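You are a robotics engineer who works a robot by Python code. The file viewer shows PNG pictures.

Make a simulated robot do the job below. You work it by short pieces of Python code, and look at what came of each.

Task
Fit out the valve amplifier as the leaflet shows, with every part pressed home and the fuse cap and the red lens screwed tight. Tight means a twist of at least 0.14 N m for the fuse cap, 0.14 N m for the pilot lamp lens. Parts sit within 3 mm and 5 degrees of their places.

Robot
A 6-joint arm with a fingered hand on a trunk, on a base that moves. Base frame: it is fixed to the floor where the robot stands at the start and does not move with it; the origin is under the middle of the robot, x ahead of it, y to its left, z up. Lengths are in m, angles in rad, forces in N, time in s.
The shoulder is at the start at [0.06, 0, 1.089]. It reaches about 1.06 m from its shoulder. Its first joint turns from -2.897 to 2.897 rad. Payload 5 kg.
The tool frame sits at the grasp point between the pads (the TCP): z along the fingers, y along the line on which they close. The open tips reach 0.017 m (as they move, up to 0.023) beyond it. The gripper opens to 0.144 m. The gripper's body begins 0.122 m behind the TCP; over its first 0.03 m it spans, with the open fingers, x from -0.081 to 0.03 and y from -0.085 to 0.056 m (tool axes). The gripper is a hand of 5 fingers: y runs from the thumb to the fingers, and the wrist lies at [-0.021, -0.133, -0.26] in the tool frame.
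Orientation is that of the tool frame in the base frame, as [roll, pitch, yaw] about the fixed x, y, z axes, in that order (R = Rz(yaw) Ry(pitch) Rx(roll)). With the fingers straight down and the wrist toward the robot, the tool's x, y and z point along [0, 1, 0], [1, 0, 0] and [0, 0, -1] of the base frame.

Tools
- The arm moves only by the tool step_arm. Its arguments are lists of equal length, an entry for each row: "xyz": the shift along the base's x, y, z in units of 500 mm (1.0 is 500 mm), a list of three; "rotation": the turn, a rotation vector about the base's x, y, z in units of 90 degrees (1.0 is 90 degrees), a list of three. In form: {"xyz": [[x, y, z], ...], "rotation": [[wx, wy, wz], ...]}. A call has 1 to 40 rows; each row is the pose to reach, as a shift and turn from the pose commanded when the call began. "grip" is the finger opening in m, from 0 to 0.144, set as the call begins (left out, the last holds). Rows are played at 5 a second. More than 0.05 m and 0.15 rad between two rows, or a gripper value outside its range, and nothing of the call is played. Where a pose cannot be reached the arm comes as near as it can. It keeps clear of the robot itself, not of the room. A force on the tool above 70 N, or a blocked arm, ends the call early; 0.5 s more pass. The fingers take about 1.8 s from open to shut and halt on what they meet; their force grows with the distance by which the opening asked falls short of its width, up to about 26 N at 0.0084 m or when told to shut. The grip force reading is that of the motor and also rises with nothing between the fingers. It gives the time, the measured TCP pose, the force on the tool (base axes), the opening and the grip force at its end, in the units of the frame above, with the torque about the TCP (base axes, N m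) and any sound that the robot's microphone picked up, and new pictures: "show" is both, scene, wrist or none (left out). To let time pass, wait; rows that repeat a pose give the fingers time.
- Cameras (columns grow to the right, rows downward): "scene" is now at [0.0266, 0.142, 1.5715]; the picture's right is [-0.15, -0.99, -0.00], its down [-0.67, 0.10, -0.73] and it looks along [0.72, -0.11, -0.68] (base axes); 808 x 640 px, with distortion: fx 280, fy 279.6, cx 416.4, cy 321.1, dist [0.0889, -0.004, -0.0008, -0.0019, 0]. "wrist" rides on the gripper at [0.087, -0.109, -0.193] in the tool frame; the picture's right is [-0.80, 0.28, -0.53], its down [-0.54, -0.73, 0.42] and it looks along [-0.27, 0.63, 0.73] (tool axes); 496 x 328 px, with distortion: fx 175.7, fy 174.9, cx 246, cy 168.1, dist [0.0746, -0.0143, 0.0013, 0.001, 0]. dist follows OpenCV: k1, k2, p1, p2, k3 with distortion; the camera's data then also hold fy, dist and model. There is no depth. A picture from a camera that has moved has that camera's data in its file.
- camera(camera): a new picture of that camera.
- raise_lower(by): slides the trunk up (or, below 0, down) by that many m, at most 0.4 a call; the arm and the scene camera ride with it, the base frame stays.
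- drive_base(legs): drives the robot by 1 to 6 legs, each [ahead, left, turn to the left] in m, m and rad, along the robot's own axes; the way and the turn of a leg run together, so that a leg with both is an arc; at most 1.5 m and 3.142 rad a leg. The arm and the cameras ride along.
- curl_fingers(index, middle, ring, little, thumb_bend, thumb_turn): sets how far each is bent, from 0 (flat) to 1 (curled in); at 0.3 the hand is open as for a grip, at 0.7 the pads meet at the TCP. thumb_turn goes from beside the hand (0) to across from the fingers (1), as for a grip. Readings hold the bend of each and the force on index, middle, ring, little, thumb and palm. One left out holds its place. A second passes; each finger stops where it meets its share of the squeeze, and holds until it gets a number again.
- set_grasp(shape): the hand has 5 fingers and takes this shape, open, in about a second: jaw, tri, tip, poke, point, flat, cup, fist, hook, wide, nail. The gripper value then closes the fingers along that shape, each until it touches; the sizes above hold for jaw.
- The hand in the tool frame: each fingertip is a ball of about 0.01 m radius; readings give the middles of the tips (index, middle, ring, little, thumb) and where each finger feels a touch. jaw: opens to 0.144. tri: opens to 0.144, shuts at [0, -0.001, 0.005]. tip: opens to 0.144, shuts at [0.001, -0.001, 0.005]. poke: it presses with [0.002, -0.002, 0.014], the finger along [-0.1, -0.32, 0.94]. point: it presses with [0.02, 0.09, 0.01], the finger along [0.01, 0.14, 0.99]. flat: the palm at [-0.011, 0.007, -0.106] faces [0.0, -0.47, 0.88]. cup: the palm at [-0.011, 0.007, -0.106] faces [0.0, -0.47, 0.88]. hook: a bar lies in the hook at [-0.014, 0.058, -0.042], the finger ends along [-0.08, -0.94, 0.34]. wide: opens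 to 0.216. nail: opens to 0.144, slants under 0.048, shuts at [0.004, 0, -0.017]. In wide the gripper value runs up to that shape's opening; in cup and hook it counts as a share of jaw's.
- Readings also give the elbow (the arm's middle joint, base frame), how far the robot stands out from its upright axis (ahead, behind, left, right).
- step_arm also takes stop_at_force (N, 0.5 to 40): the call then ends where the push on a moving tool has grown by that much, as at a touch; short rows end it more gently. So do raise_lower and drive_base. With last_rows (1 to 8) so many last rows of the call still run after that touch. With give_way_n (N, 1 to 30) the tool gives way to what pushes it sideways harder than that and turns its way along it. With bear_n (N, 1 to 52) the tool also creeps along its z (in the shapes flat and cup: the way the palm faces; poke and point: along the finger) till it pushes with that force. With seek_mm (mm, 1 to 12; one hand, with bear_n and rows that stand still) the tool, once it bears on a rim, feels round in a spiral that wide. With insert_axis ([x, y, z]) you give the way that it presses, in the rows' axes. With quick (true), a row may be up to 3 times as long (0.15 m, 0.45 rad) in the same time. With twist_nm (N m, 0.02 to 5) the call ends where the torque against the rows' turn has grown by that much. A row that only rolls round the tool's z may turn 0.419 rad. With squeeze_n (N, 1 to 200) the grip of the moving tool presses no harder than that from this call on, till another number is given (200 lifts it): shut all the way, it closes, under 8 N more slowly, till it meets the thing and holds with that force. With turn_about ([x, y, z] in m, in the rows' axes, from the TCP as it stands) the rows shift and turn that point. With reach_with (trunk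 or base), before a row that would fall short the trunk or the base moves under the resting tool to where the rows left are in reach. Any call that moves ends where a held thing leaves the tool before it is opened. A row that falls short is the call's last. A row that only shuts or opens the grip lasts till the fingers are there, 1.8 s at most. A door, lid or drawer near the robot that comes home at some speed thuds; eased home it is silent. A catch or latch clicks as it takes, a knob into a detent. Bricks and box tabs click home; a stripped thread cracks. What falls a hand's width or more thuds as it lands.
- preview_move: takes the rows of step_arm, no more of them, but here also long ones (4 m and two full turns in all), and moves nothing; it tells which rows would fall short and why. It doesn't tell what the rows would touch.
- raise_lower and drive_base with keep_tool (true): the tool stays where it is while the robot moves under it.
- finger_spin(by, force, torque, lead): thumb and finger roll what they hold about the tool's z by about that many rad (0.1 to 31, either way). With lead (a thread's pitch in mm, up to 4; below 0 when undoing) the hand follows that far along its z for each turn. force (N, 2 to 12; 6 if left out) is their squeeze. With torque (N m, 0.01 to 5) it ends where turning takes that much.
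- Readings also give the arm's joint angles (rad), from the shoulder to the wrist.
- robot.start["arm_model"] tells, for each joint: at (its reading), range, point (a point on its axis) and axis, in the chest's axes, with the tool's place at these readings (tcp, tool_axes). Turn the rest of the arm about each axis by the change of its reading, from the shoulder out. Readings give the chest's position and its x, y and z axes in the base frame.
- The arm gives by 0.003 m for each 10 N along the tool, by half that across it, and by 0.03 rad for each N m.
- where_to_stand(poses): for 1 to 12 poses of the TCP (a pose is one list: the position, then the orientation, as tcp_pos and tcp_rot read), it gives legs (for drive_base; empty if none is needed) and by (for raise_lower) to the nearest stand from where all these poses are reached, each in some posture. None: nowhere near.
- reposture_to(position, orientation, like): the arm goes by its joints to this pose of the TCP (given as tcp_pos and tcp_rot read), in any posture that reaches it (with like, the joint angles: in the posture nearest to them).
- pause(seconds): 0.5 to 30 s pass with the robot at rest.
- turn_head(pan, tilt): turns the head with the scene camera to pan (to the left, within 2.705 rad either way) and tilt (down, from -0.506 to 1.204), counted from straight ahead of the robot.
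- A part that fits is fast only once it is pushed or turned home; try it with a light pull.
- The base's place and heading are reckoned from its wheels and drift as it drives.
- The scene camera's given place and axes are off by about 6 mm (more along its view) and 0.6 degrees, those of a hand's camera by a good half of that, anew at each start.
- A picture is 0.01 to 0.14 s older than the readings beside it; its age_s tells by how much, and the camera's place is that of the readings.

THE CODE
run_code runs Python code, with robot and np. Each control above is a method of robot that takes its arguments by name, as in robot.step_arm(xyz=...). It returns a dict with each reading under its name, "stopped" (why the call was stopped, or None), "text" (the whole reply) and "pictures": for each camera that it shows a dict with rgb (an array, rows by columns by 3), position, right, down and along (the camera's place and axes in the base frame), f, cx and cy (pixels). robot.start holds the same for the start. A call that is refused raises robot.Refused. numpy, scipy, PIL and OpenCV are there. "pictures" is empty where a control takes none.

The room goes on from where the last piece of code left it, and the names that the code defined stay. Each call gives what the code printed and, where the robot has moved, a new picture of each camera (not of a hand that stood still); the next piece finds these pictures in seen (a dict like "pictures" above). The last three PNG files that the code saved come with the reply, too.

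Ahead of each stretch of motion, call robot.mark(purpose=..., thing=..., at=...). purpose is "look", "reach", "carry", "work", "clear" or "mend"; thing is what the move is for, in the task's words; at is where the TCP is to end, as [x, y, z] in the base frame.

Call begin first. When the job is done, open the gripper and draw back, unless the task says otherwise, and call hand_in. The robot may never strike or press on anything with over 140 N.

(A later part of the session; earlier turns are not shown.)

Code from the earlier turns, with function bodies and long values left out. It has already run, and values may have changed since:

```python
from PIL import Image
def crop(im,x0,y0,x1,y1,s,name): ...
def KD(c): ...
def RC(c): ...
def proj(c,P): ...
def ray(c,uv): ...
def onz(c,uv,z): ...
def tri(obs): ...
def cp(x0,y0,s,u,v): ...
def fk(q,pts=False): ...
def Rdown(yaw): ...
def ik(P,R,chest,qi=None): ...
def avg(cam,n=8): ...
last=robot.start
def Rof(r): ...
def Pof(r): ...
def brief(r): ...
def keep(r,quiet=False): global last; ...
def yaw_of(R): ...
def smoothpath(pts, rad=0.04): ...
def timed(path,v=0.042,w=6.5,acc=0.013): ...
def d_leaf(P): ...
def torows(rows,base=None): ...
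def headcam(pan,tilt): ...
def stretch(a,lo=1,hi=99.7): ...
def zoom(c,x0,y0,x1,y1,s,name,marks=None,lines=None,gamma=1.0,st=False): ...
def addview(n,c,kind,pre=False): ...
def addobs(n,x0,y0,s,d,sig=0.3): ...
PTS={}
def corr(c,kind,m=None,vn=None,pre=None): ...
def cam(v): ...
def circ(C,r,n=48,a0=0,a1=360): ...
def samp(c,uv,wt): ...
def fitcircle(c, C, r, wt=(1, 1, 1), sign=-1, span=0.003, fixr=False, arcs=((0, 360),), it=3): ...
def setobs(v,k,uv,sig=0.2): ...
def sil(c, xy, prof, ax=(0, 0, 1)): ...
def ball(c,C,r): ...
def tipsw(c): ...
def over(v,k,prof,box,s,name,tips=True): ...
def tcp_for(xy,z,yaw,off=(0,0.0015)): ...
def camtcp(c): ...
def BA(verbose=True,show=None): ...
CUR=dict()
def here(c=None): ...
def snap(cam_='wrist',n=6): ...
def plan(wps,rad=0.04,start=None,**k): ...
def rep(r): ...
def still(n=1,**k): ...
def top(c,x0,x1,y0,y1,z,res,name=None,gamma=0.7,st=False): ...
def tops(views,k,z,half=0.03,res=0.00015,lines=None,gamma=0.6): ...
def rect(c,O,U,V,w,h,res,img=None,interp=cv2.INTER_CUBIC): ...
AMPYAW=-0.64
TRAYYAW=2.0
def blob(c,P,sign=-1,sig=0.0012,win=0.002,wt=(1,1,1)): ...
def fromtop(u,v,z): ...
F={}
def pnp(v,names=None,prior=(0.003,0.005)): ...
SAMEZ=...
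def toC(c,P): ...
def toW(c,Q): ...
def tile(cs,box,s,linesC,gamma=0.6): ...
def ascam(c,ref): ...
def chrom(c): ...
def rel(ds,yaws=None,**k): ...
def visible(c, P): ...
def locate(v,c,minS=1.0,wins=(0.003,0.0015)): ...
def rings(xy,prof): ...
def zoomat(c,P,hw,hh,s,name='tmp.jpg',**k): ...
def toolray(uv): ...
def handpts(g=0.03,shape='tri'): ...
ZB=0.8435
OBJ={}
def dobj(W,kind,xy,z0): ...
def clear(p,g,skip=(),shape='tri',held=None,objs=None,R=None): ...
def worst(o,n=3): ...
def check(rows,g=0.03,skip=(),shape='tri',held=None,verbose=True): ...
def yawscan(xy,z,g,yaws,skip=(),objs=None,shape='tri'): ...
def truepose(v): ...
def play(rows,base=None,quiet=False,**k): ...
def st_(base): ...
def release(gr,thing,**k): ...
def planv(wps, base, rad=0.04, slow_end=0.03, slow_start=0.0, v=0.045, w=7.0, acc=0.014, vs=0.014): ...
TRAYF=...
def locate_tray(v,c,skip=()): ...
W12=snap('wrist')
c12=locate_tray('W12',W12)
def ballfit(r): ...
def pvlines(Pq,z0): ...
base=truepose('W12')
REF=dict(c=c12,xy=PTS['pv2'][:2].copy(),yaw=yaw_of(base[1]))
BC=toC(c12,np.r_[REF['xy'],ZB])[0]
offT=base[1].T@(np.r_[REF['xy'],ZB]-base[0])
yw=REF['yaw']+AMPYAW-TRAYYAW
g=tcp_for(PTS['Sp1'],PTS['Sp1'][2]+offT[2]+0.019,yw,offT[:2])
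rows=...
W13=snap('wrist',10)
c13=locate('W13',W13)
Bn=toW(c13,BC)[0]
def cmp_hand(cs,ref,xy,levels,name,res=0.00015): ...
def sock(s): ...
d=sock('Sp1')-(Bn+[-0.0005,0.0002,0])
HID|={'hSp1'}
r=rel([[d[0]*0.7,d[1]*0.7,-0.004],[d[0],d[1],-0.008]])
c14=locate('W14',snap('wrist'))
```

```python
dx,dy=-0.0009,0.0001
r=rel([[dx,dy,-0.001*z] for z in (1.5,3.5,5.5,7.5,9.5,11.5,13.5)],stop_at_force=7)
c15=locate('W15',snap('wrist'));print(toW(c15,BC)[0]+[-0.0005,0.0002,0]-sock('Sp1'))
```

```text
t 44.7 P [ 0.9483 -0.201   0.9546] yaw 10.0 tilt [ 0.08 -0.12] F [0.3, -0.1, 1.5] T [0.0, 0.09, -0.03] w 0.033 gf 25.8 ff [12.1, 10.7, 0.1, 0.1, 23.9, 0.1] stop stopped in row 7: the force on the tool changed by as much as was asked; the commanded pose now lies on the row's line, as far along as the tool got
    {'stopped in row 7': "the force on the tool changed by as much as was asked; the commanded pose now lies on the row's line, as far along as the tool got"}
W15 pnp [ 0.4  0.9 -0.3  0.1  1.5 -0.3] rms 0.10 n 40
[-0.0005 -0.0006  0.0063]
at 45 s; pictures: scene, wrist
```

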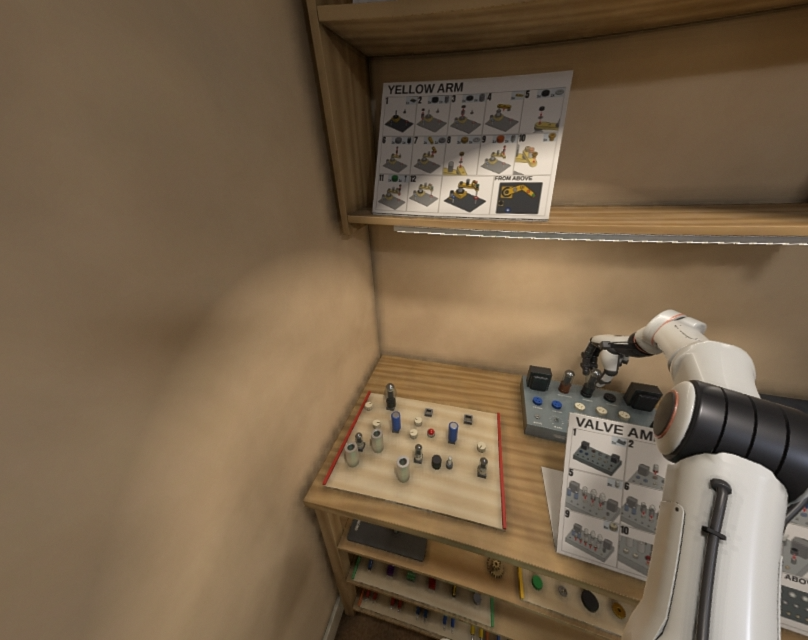

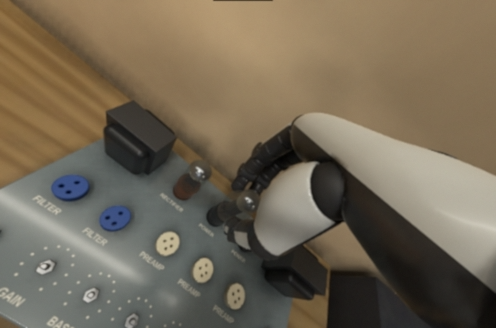

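```python
r=rel([[0.0003,0.0003,-0.001*z] for z in (2.5,5,7.5,10,12.5,15,17)],stop_at_force=22)
c16=locate('W16',snap('wrist'));print(toW(c16,BC)[0]+[-0.0005,0.0002,0]-sock('Sp1'))
S9=snap('scene');zoom(S9,555,355,615,410,16,'c.png',st=True)
```

```text
t 46.3 P [ 0.948  -0.1979  0.9469] yaw 9.9 tilt [ 0.1  -0.07] F [-0.7, 1.6, 17.1] T [-0.02, 0.24, -0.04] w 0.0337 gf 25.5 ff [14.3, 12.8, 0.0, 0.0, 26.8, 0.0] stop None
    {'heard': 'snap'}
W16 pnp [ 1.6 -1.7  1.  -1.2  0.6 -1.3] rms 0.11 n 40
[ 0.0005 -0.0001 -0.0001]
at 46 s; pictures: scene, wrist, c.png
```

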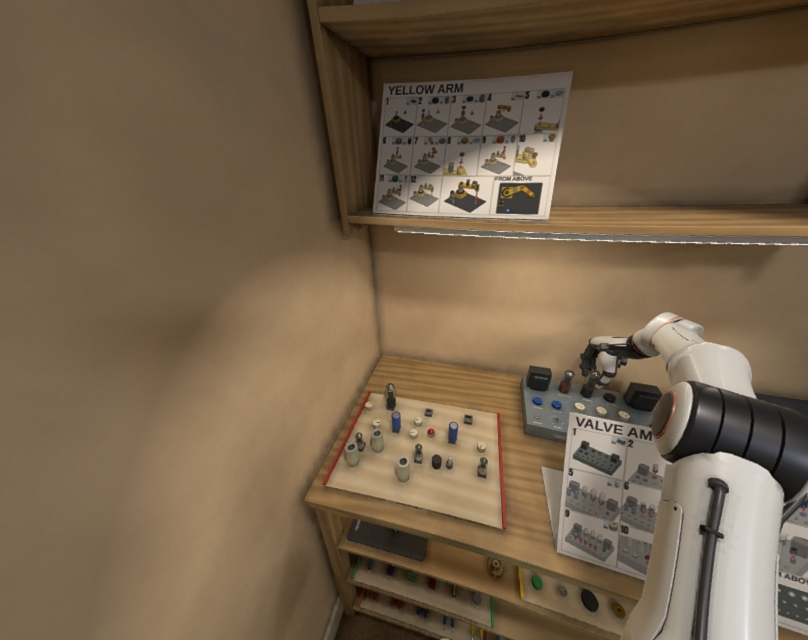

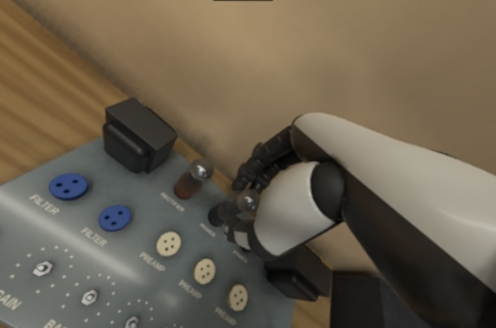

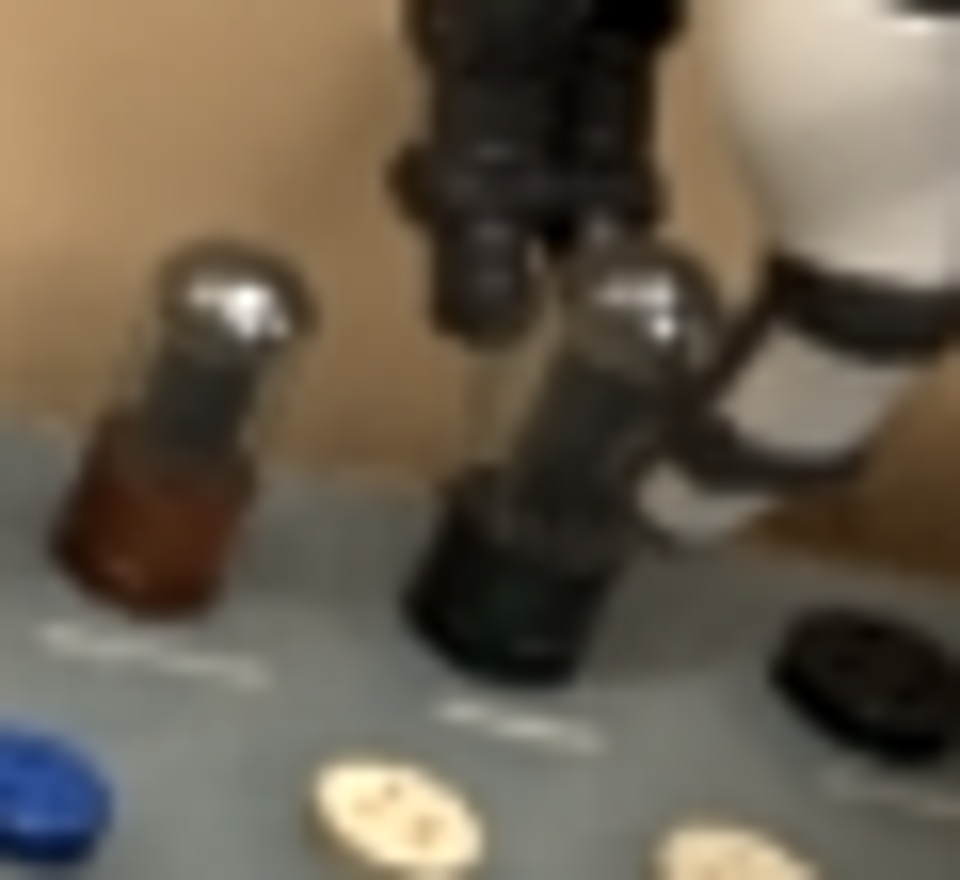

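```python
def pull(extra=2.5,k=1.45):
    F0=last.get('mean force',last['force'])[2];z0=CUR['P'][2];h=(max(F0,0)+extra)/k*0.001
    r=rel([[0,0,h*0.55],[0,0,h],[0,0,h]]);Fz=r.get('mean force',r['force'])[2];dz=CUR['P'][2]-z0
    print('pull: Fz %.1f, hand rose %.1f mm of %.1f'%(Fz,dz*1000,h*1000));return Fz,dz
Fz,dz=pull()
if Fz<-1.2:
    r=release(0.054,'first black-based valve')
    OBJ['pv2']=('pv',sock('Sp1')[:2],0.8875)
    c=locate('W17',snap('wrist'));base=truepose('W17')
    g=tcp_for(PTS['pv1'],0.905,12.6,(0,0.001))
    rows=planv([np.r_[base[0][:2],1.03,10],np.r_[g[:2],1.02,12.6],g],base,rad=0.045)
    check(rows,0.055);
```

```text
t 47.1 P [ 0.9489 -0.1988  0.9483] yaw 10.0 tilt [-0.3  -0.05] F [1.5, -0.7, -3.3] T [-0.03, 0.07, -0.01] w 0.033 gf 26.2 ff [13.3, 12.4, 0.0, 0.0, 23.0, 0.1] stop None
pull: Fz -3.3, hand rose 1.3 mm of 13.5
t 48.6 P [ 0.9484 -0.1984  0.9503] yaw 9.9 tilt [-0.06 -0.04] F [0.21, -0.01, -1.27] T [0.01, 0.02, 0.01] w 0.0552 gf 0.0 ff [0.1, 0.0, 0.0, 0.1, 0.0, 0.0] stop None
W17 pnp [ 0.9 -0.3  0.4 -1.1 -0.1  0.1] rms 0.12 n 40
rows 23 ikerr 0.0000 [('pv1', 8, 22), ('pv2', 10, 0), ('bwall', 11, 1), ('cap1', 26, 22), ('rect', 34, 0)] min|q6| 0.56 dq [0.08 0.09 0.   0.13 0.09 0.08 0.14] qend [-0.68  0.62  0.    1.53 -0.76  0.56  0.79]
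at 49 s; pictures: scene, wrist
```

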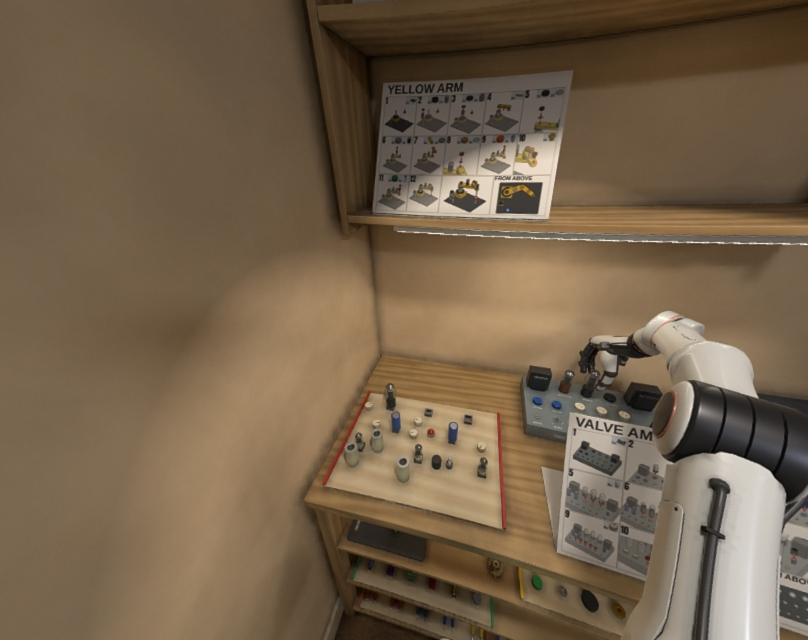

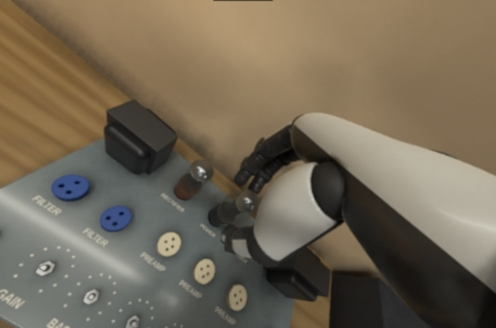

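```python
robot.mark(purpose='reach',thing='second black-based valve',at=g[:3].tolist())
r=play(rows,base)
W18=snap('wrist');c=locate_tray('W18',W18)
P_,R_=truepose('W18');print('true',P_,'part in tool',R_.T@(np.r_[PTS['pv1'][:2],P_[2]]-P_))
zoom(c,0,60,330,328,4,'a.png',marks=[PTS[k] for k in TRAYF],gamma=0.75)
Pq=np.r_[PTS['pv1'][:2],0.89]
zoomat(c,Pq,45,40,11,'b.png',lines=pvlines(Pq,ZB)+[ball(c,PTS['pv1'],0.0145)],st=True);
```

```text
t 54.5 P [0.7636 0.4265 0.9045] yaw 12.5 tilt [ 0.08 -0.26] F [0.0, 0.1, -0.6] T [0.0, 0.0, 0.05] w 0.0556 gf 0.1 ff [0.0, 0.0, 0.1, 0.0, 0.1, 0.0] stop None
   aim [ 0.7652  0.4276  0.905  12.6   ] err [-1.7 -1.2 -0.5]
W18 pnp [ 0.2 -0.1 -0.1  2.1  0.1  1.4] rms 0.09 n 4 ['k1', 'k2', 'k3', 'cap1']
true [0.7637 0.4263 0.9044] part in tool [ 0.0009  0.0027 -0.    ]
at 54 s; pictures: scene, wrist, a.png, b.png
```

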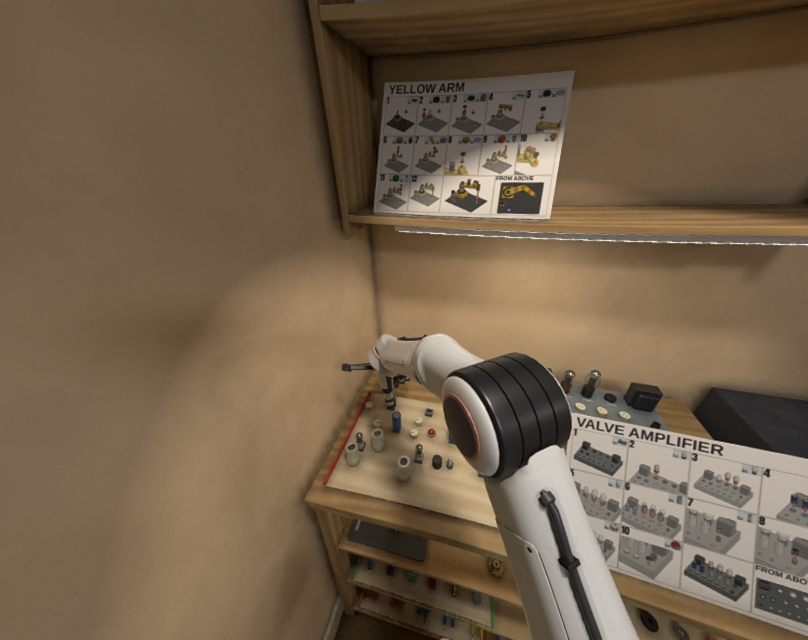

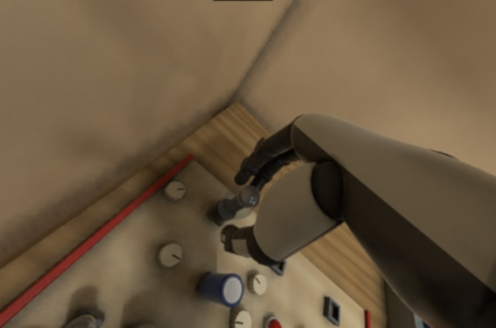

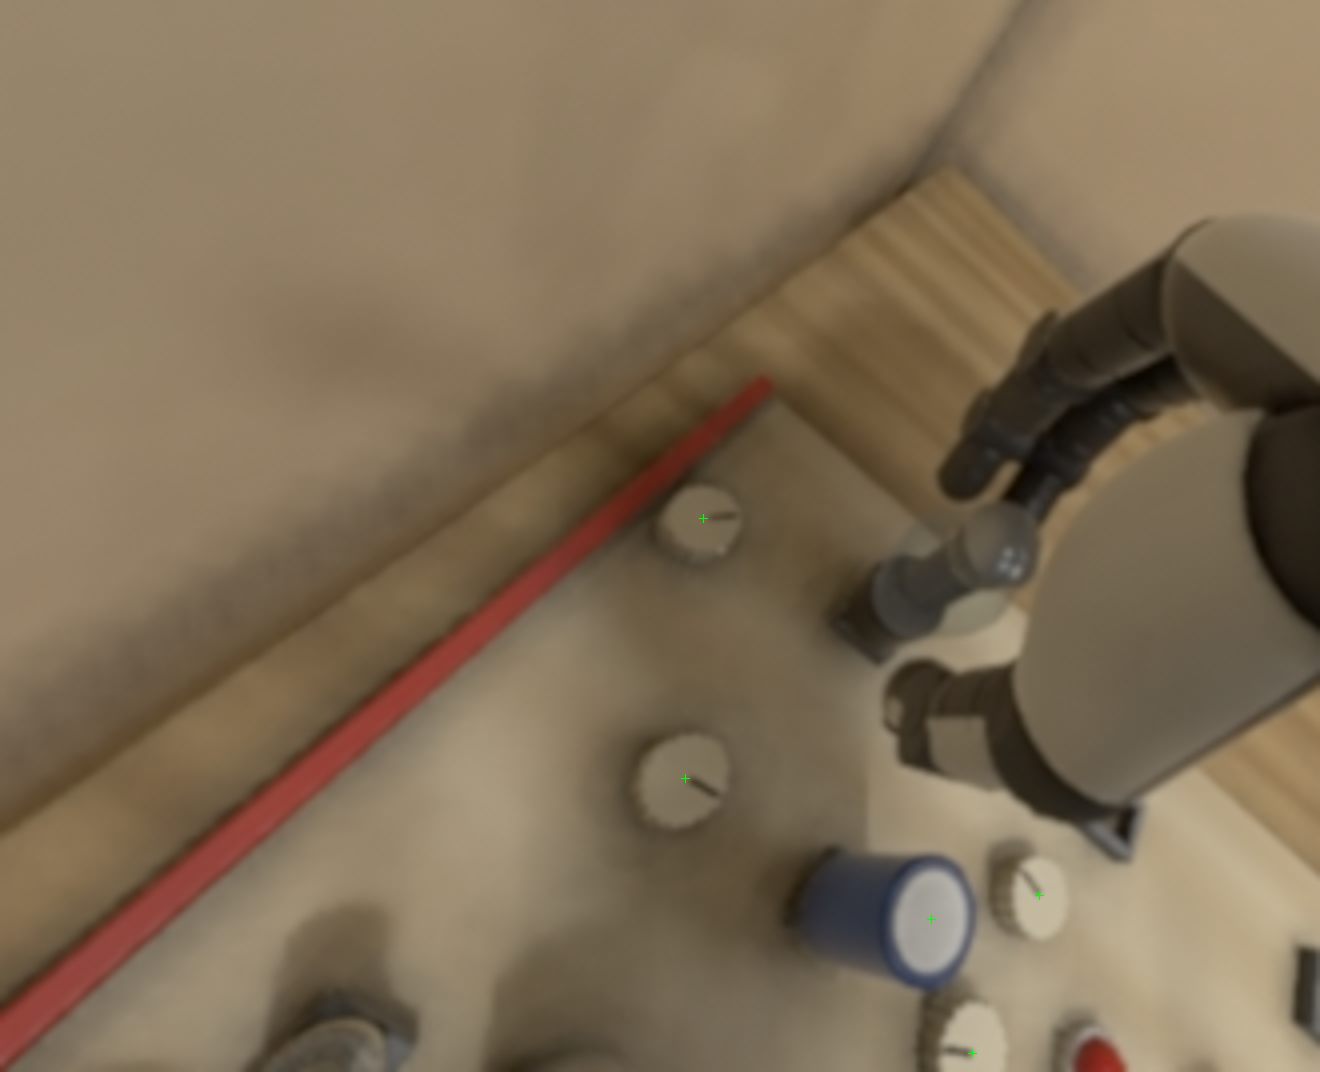

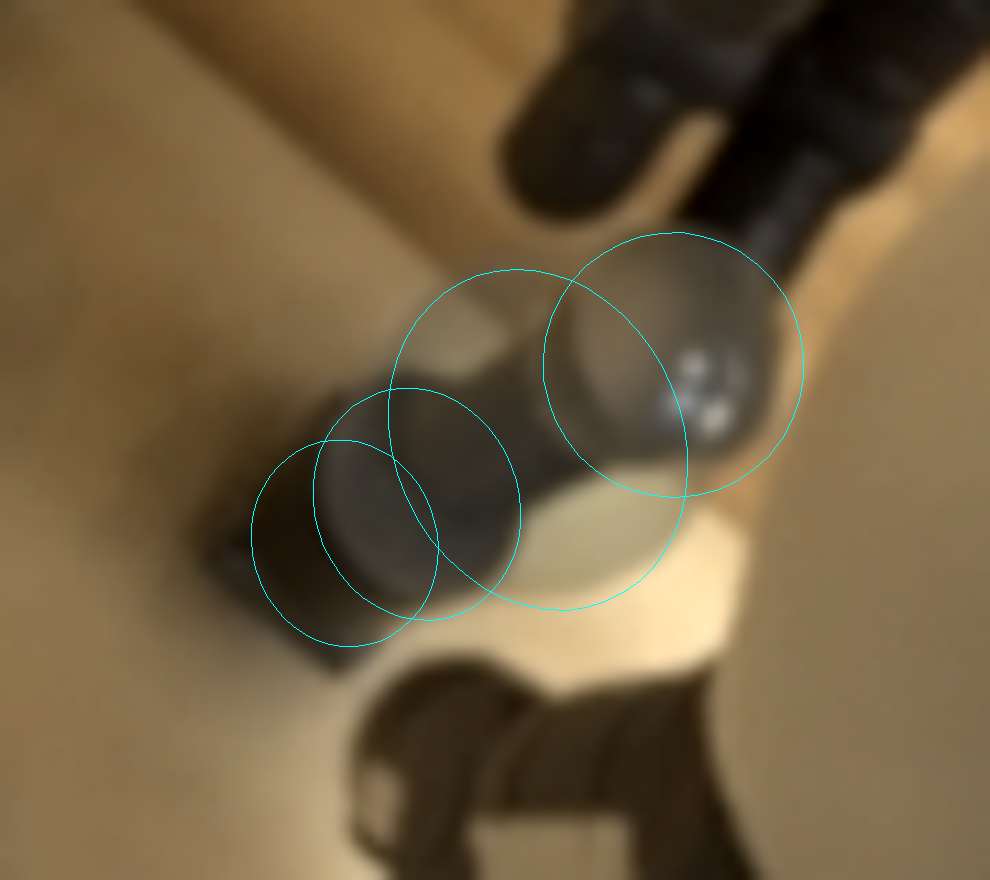

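```python
d=R_@np.array([0.0015,0.0035,0]);d[2]=0
r=rel([d,d,d,d,d,d],grip=0.0);print(r['fingertips'],ballfit(r))
W19=snap('wrist');c19=locate_tray('W19',W19)
cmp_hand([W12,W19],c12,REF['xy'],[(ZB,.0145),(0.927,.0135)],'a.png',res=0.0001)
base=truepose('W19');print(base[0],yaw_of(base[1]))
```

```text
t 56.2 P [0.7681 0.4285 0.9041] yaw 12.7 tilt [ 0.09 -0.19] F [0.42, -0.07, 0.08] T [0.02, 0.0, -0.02] w 0.0341 gf 18.7 ff [6.0, 8.6, 0.0, 0.0, 13.7, 0.1] stop None
[[0.0121, 0.0261, 0.005], [-0.0136, 0.0257, 0.0063], [-0.0352, -0.0097, -0.0822], [-0.0517, -0.0102, -0.0921], [0.0004, -0.0291, 0.0042]] [-0.0003 -0.0001  0.029 ]
W19 pnp [-1.3 -0.6  0.4  1.2  0.2  0.5] rms 0.05 n 4 ['k1', 'k2', 'k3', 'cap1']
[0.7669 0.4279 0.9045] 12.692720170458738
at 56 s; pictures: scene, wrist, a.png
```

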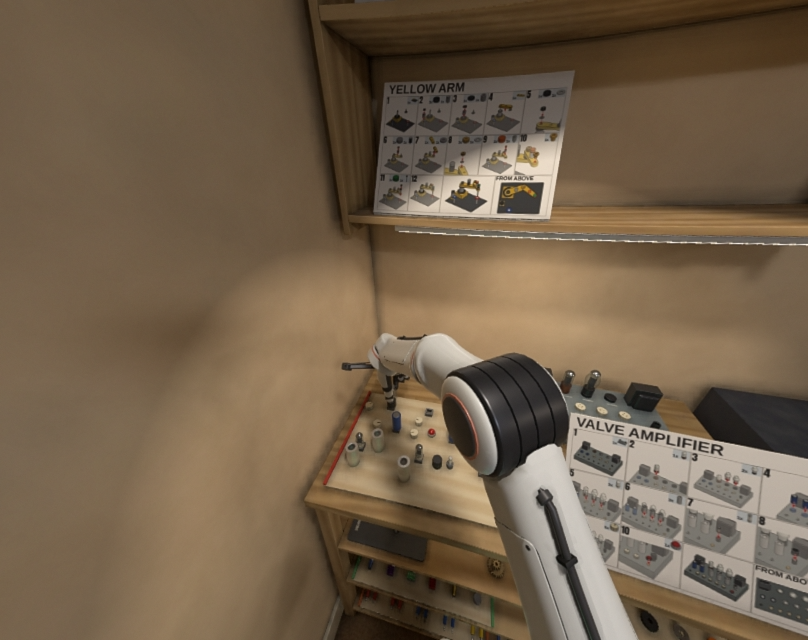

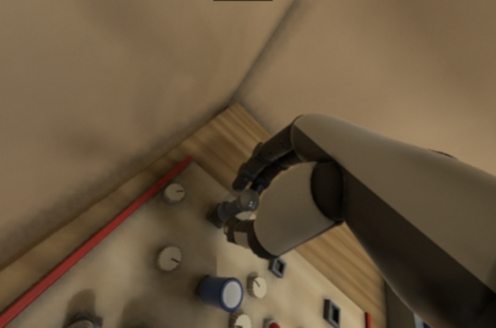

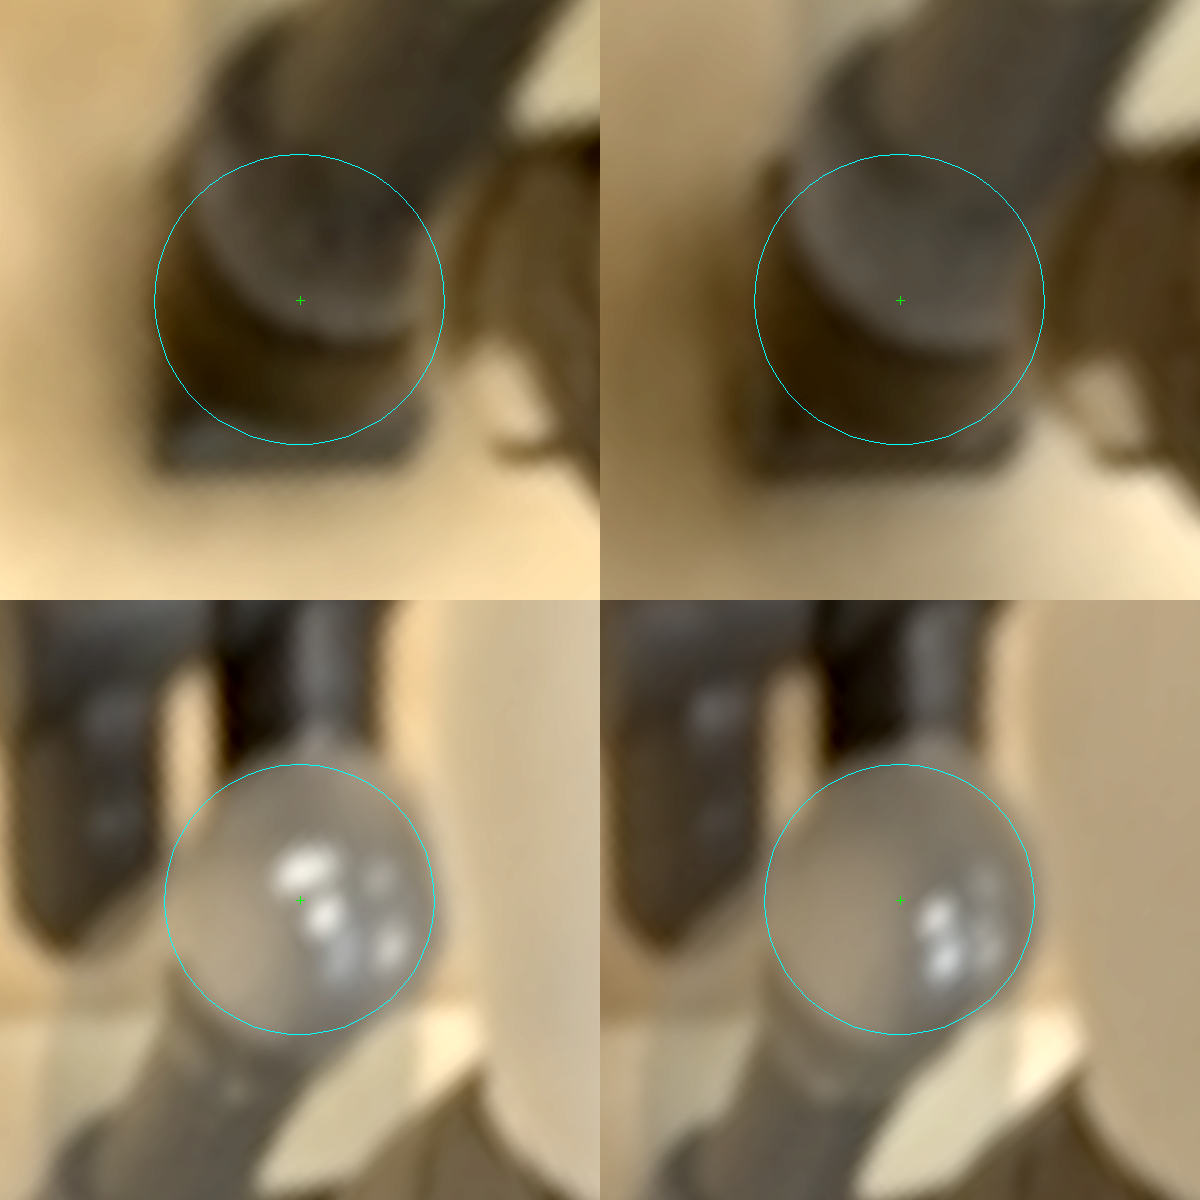

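```python
yw=yaw_of(base[1])+AMPYAW-TRAYYAW
g=tcp_for(sock('Sp2'),PTS['Sp1'][2]+0.061+0.017,yw,(0.0008,0.0))
rows=planv([np.r_[base[0][:2],1.0,12.6],(0.865,-0.17,1.0,yw),np.r_[g[:2],0.995,yw],g],base,rad=[0.05,0.07,0.022],slow_start=0.012,slow_end=0.015)
del OBJ['pv1']
check(rows[3:],0.034,held=('pv',0.071));
robot.mark(purpose='carry',thing='second black-based valve',at=g[:3].tolist())
r=play(rows,base,grip=0.0);print(r['fingertips'],ballfit(r))
HID|={'hSp2'}
W20=snap('wrist',10);c20=locate('W20',W20)
Bn=toW(c20,BC)[0];print('base',Bn,(sock('Sp2')-Bn)*1000)
cmp_hand([W13,W20],c12,REF['xy'],[(ZB,.0145),(0.927,.0135)],'a.png',res=0.0001)
top(c20,0.76,0.98,-0.39,-0.09,0.877,0.0002,'b.png');
```

```text
rows 19 ikerr 0.0000 [('chassis', 6, 18), ('pv2', 8, 15), ('bwall', 17, 18), ('T2', 21, 18), ('T2b', 28, 18)] min|q6| 0.52 dq [0.08 0.14 0.   0.22 0.13 0.14 0.26] qend [ 0.45  0.95  0.    0.8   0.19  1.05 -1.11]
t 61.7 P [ 0.9489 -0.2634  0.9657] yaw 10.0 tilt [0.12 0.11] F [-1.0, 0.3, -0.1] T [-0.04, 0.0, -0.01] w 0.0332 gf 26.3 ff [9.8, 13.5, 0.1, 0.0, 22.7, 0.1] stop None
   aim [ 0.9488 -0.2653  0.9655 10.0527] err [0.1 1.8 0.1]
[[0.0129, 0.0247, 0.005], [-0.0123, 0.0233, 0.0054], [-0.0359, -0.0057, -0.093], [-0.0528, -0.0077, -0.1002], [0.0001, -0.029, 0.0036]] [ 0.0017 -0.001   0.028 ]
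W20 pnp [ 1.7 -0.4  0.4 -1.1  0.7  0.2] rms 0.13 n 32
base [ 0.9513 -0.2626  0.9056] [ -2.5892  -1.9083 -18.0654]
at 62 s; pictures: scene, wrist, a.png, b.png
```

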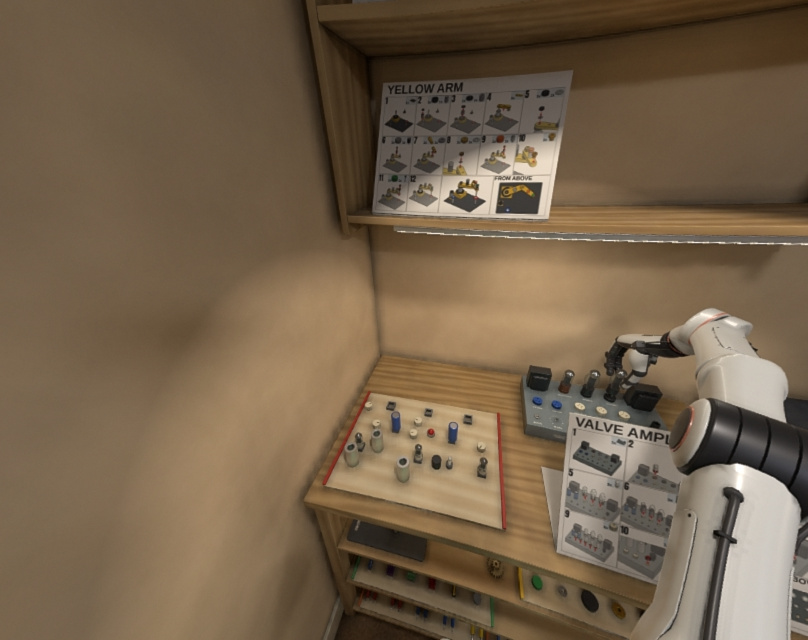

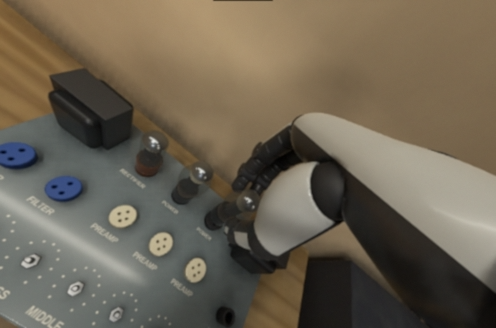

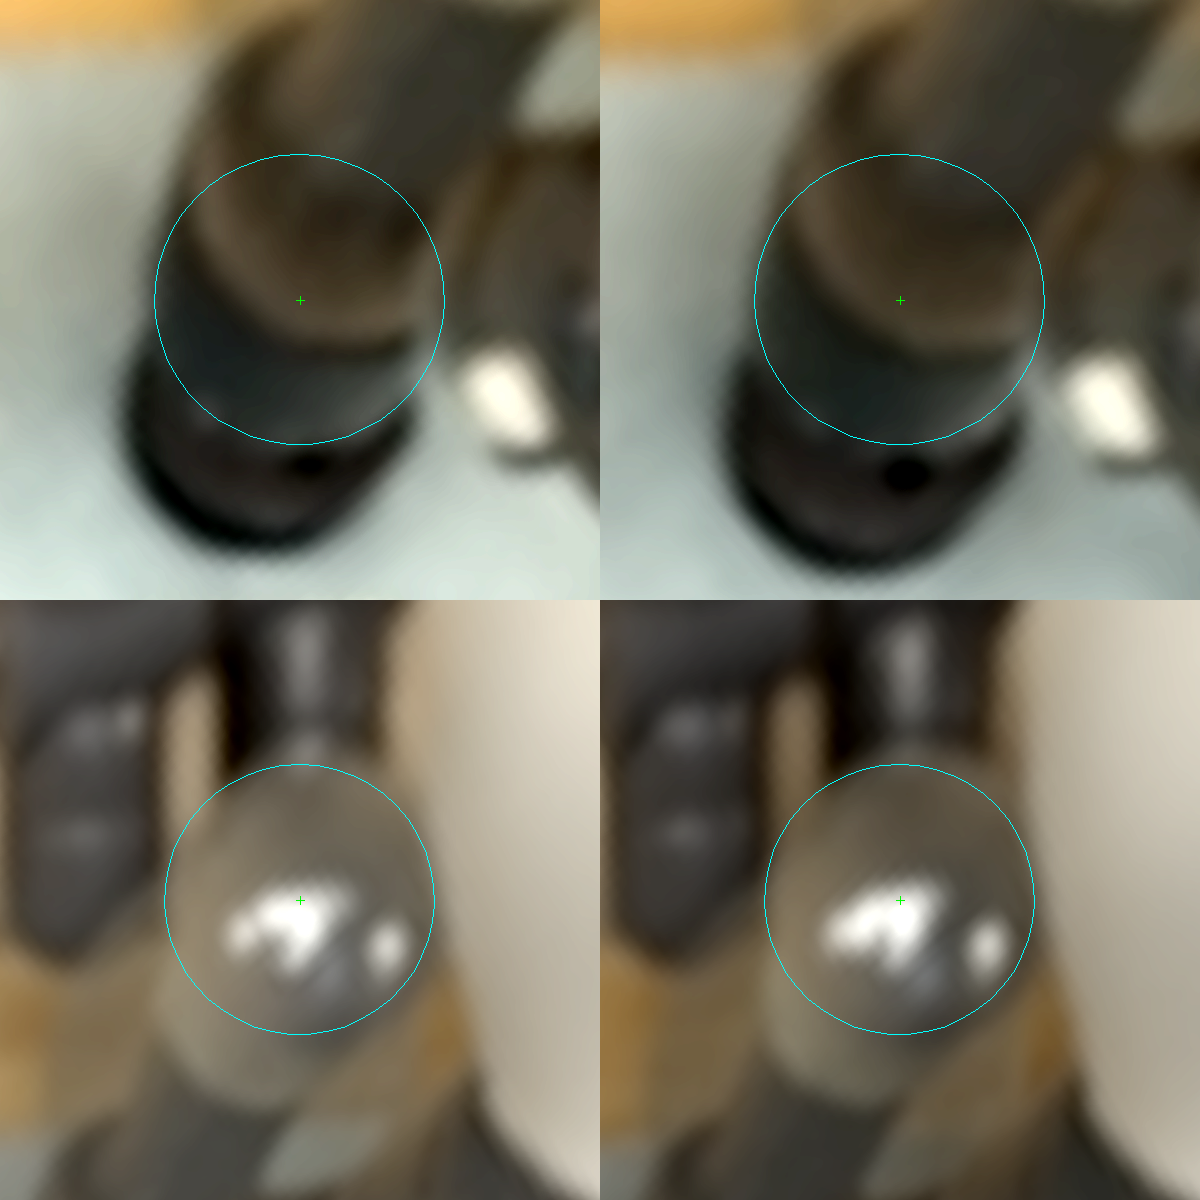

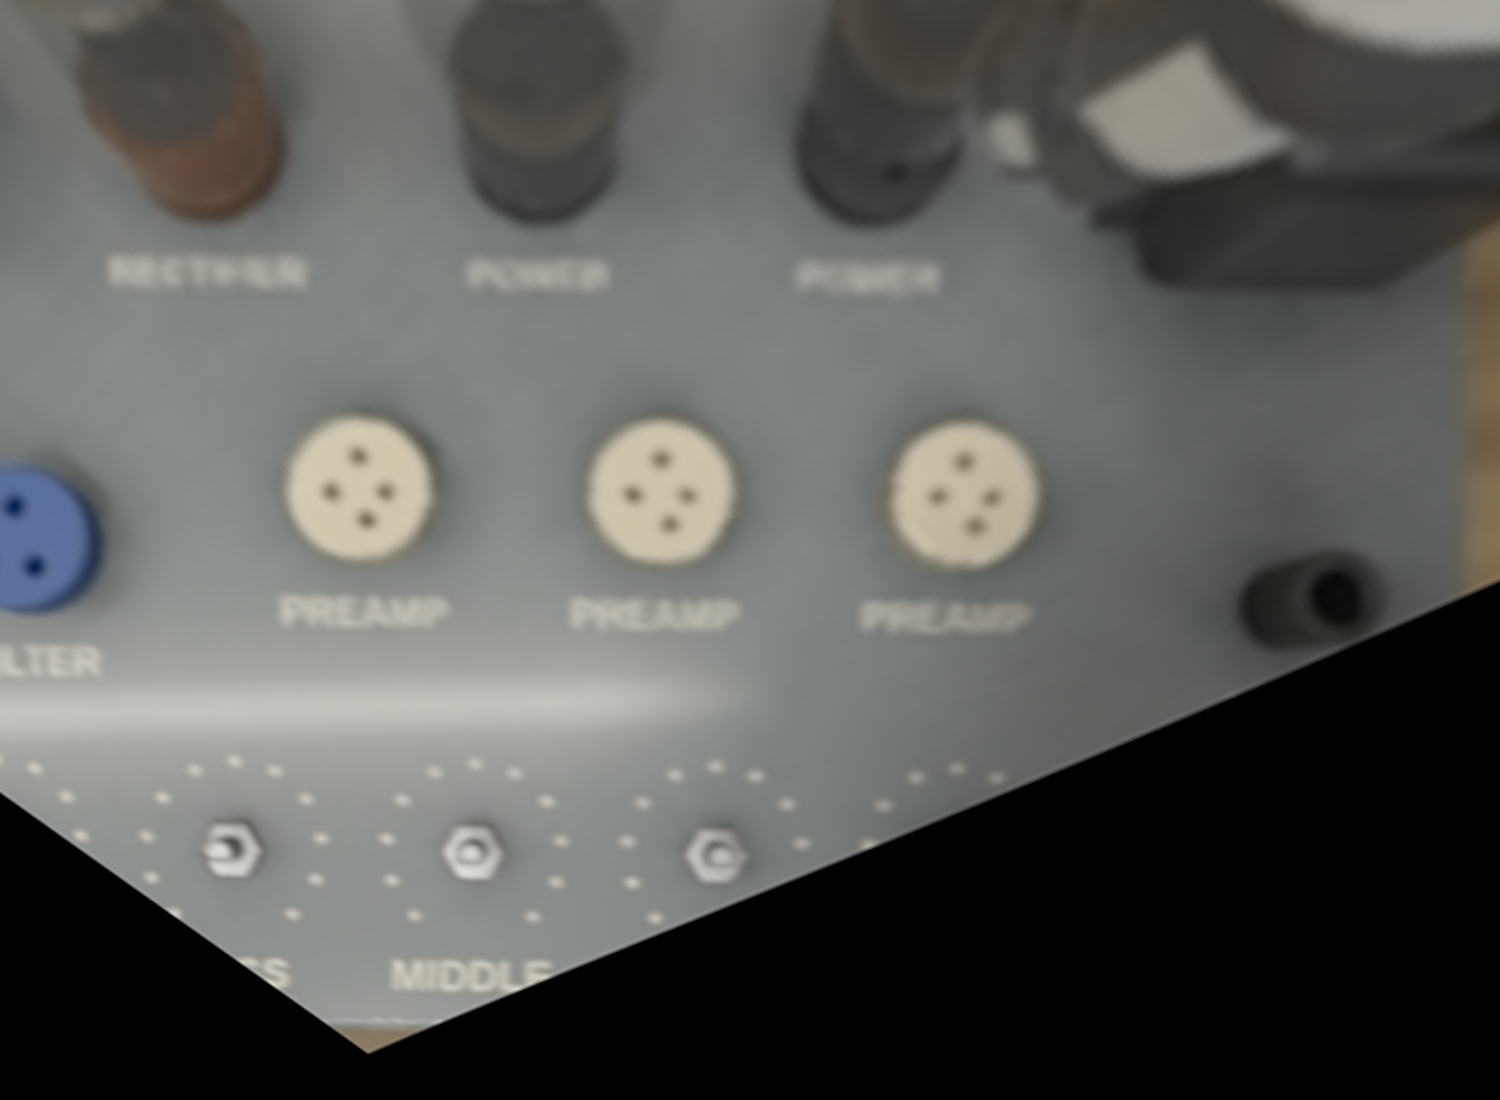

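```python
robot.mark(purpose='work',thing='second black-based valve',at=(CUR['P']+[-0.0012,-0.002,-0.018]).tolist())
dx,dy=-0.0012,-0.002
r=rel([[dx*.7,dy*.7,-0.003]]+[[dx,dy,-0.001*z] for z in (6,8.5,11,13,15,17,19)],stop_at_force=7)
c21=locate('W21',snap('wrist'));e=toW(c21,BC)[0]+[-0.0012,0.0001,0]-sock('Sp2');print(e)
```

```text
t 63.9 P [ 0.9474 -0.2654  0.9534] yaw 10.2 tilt [0.04 0.11] F [-0.5, 0.2, 0.5] T [0.03, 0.01, 0.05] w 0.0331 gf 26.3 ff [10.1, 14.7, 0.0, 0.0, 23.5, 0.0] stop stopped in row 8: the force on the tool changed by as much as was asked; the commanded pose now lies on the row's line, as far along as the tool got
    {'stopped in row 8': "the force on the tool changed by as much as was asked; the commanded pose now lies on the row's line, as far along as the tool got"}
W21 pnp [ 1.3 -0.6  1.1 -0.5  0.7 -1.8] rms 0.13 n 30
[-0.0006 -0.0002  0.0065]
at 64 s; pictures: scene, wrist
```

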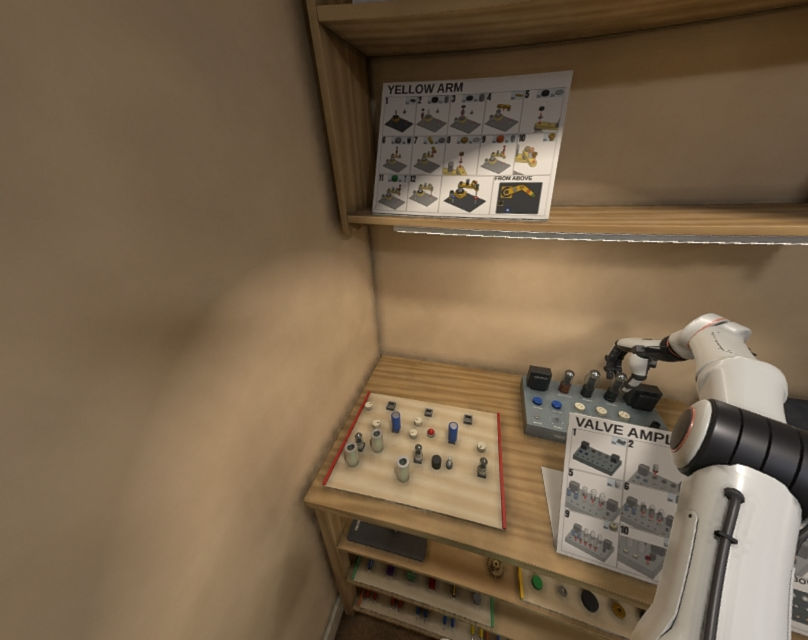

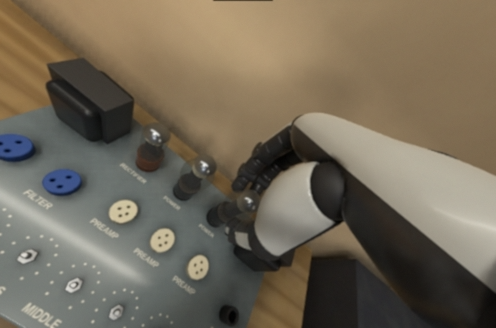

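```python
r=rel([[0.0003,0.0001,-0.001*z] for z in (2.5,5,7.5,10,12.5,15,17)],stop_at_force=22)
c22=locate('W22',snap('wrist'));e=toW(c22,BC)[0]+[-0.0012,0.0001,0]-sock('Sp2');print(e)
if 'snap' in str(r.get('heard')): Fz,dz=pull()
OBJ['pv1']=('pv',sock('Sp2')[:2],0.8875)
print('Sc1');yawscan(PTS['Sc1'],0.933,0.045,(-60,-30,0,20,40,60))
O2=dict(OBJ);O2['cap2']=('cap',PTS['Sc1'][:2],0.8875)
print('Sc2 after 1');yawscan(PTS['Sc2'],0.933,0.045,(-60,-30,-15,0,20,40,60),objs=O2)
O2=dict(OBJ);O2['cap2']=('cap',PTS['Sc2'][:2],0.8875)
print('Sc1 after 2');yawscan(PTS['Sc1'],0.933,0.045,(-60,-30,0,20,40,50,60,75),objs=O2)
print('cap1');yawscan(PTS['cap1'],0.889,0.05,(-20,0,20,40,60,75),skip=['cap1'])
print('cap2');yawscan(PTS['cap2'],0.889,0.05,(-30,-15,0,20,40,60),skip=['cap2'])
```

```text
t 65.6 P [ 0.949  -0.266   0.9467] yaw 10.3 tilt [0.31 0.01] F [-1.3, 1.3, 16.5] T [0.03, 0.14, 0.12] w 0.0331 gf 25.8 ff [10.6, 13.6, 0.1, 0.0, 25.3, 0.1] stop None
    {'heard': 'snap'}
W22 pnp [ 0.6  0.3  1.4 -0.2 -0.2 -1.8] rms 0.14 n 27
[0.0006 0.0001 0.0001]
t 66.4 P [ 0.9477 -0.2656  0.9486] yaw 10.3 tilt [-0.04  0.27] F [0.3, 2.1, -2.5] T [0.1, 0.01, 0.13] w 0.0328 gf 25.6 ff [10.0, 13.2, 0.0, 0.1, 22.1, 0.0] stop None
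pull: Fz -2.5, hand rose 1.9 mm of 13.1
Sc1
  yaw -60 [('T1b', 3), ('T1', 13), ('rect', 39)] ik 0.000 [ 1.45 -1.05  1.09  1.28]
  yaw -30 [('T1b', -7), ('T1', 1), ('rect', 40)] ik 0.000 [ 1.63 -0.81  0.61  0.88]
  yaw 0 [('T1b', -7), ('T1', 1), ('chassis', 41)] ik 0.000 [ 1.65  0.08  0.42 -0.37]
  yaw 20 [('T1b', -7), ('T1', 0), ('chassis', 41)] ik 0.000 [ 1.56  0.47  0.63 -1.16]
  yaw 40 [('T1b', -6), ('T1', 4), ('chassis', 41)] ik 0.000 [ 1.4   0.47  0.95 -1.62]
  yaw 60 [('T1b', 8), ('T1', 15), ('chassis', 41)] ik 0.000 [ 1.17  0.34  1.3  -1.97]
Sc2 after 1
  yaw -60 [('cap2', 2), ('rect', 17), ('T1b', 41)] ik 0.000 [ 1.46 -1.03  1.02  1.23]
  yaw -30 [('rect', 9), ('T1', 22), ('T1b', 23)] ik 0.000 [ 1.63 -0.73  0.56  0.75]
  yaw -15 [('rect', 8), ('T1', 10), ('T1b', 12)] ik 0.000 [ 1.64 -0.3   0.42  0.17]
  yaw 0 [('T1b', 1), ('T1', 2), ('rect', 10)] ik 0.000 [ 1.61  0.21  0.46 -0.58]
  yaw 20 [('T1b', -2), ('T1', 6), ('cap2', 18)] ik 0.000 [ 1.51  0.48  0.71 -1.27]
  yaw 40 [('T1b', -4), ('T1', 4), ('cap2', 5)] ik 0.000 [ 1.33  0.45  1.03 -1.7 ]
  yaw 60 [('cap2', -11), ('T1b', 4), ('T1', 14)] ik 0.000 [ 1.09  0.3   1.39 -2.04]
Sc1 after 2
  yaw -60 [('cap2', -10), ('T1b', 3), ('T1', 13)] ik 0.000 [ 1.45 -1.05  1.09  1.28]
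  yaw -30 [('T1b', -7), ('T1', 1), ('cap2', 12)] ik 0.000 [ 1.63 -0.81  0.61  0.88]
  yaw 0 [('T1b', -7), ('T1', 1), ('cap2', 30)] ik 0.000 [ 1.65  0.08  0.42 -0.37]
  yaw 20 [('T1b', -7), ('T1', 0), ('cap2', 30)] ik 0.000 [ 1.56  0.47  0.63 -1.16]
  yaw 40 [('T1b', -6), ('T1', 4), ('cap2', 16)] ik 0.000 [ 1.4   0.47  0.95 -1.62]
  yaw 50 [('T1b', 0), ('T1', 8), ('cap2', 9)] ik 0.000 [ 1.3   0.42  1.12 -1.8 ]
  yaw 60 [('cap2', 2), ('T1b', 8), ('T1', 15)] ik 0.000 [ 1.17  0.34  1.3  -1.97]
  yaw 75 [('cap2', -8), ('T1b', 18), ('T1', 28)] ik 0.000 [ 0.96  0.2   1.59 -2.21]
cap1
  yaw -20 [('sh2', 4), ('lwall', 33), ('k3', 34)] ik 0.000 [ 1.71 -1.11  0.96  1.49]
  yaw 0 [('sh2', 12), ('table', 40), ('k3', 40)] ik 0.000 [ 1.83 -1.08  0.63  1.33]
  yaw 20 [('sh2', 26), ('table', 40), ('k2', 43)] ik 0.000 [ 1.9  -0.84  0.33  0.91]
  yaw 40 [('k2', 34), ('k4', 35), ('table', 40)] ik 0.000 [ 1.89  0.29  0.23 -0.49]
  yaw 60 [('k4', 29), ('k2', 29), ('table', 40)] ik 0.000 [ 1.81  0.73  0.49 -1.38]
  yaw 75 [('k4', 27), ('k2', 29), ('sh2', 39)] ik 0.000 [ 1.71  0.69  0.73 -1.69]
cap2
  yaw -30 [('fcap', 39), ('fuse', 39), ('table', 40)] ik 0.000 [ 2.02 -1.18  0.83  1.62]
  yaw -15 [('fuse', 33), ('fcap', 38), ('table', 40)] ik 0.000 [ 2.11 -1.2   0.59  1.51]
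  yaw 0 [('fuse', 30), ('table', 40), ('fcap', 41)] ik 0.000 [ 2.16 -1.15  0.35  1.32]
  yaw 20 [('fuse', 33), ('table', 40), ('lens', 45)] ik 0.000 [ 2.16  0.03  0.11 -0.09]
  yaw 40 [('lens', 37), ('table', 40), ('fuse', 43)] ik 0.000 [ 2.11  0.94  0.36 -1.47]
  yaw 60 [('lens', 32), ('table', 40), ('k5', 45)] ik 0.000 [ 1.99  0.82  0.68 -1.85]
at 66 s; pictures: scene, wrist
```

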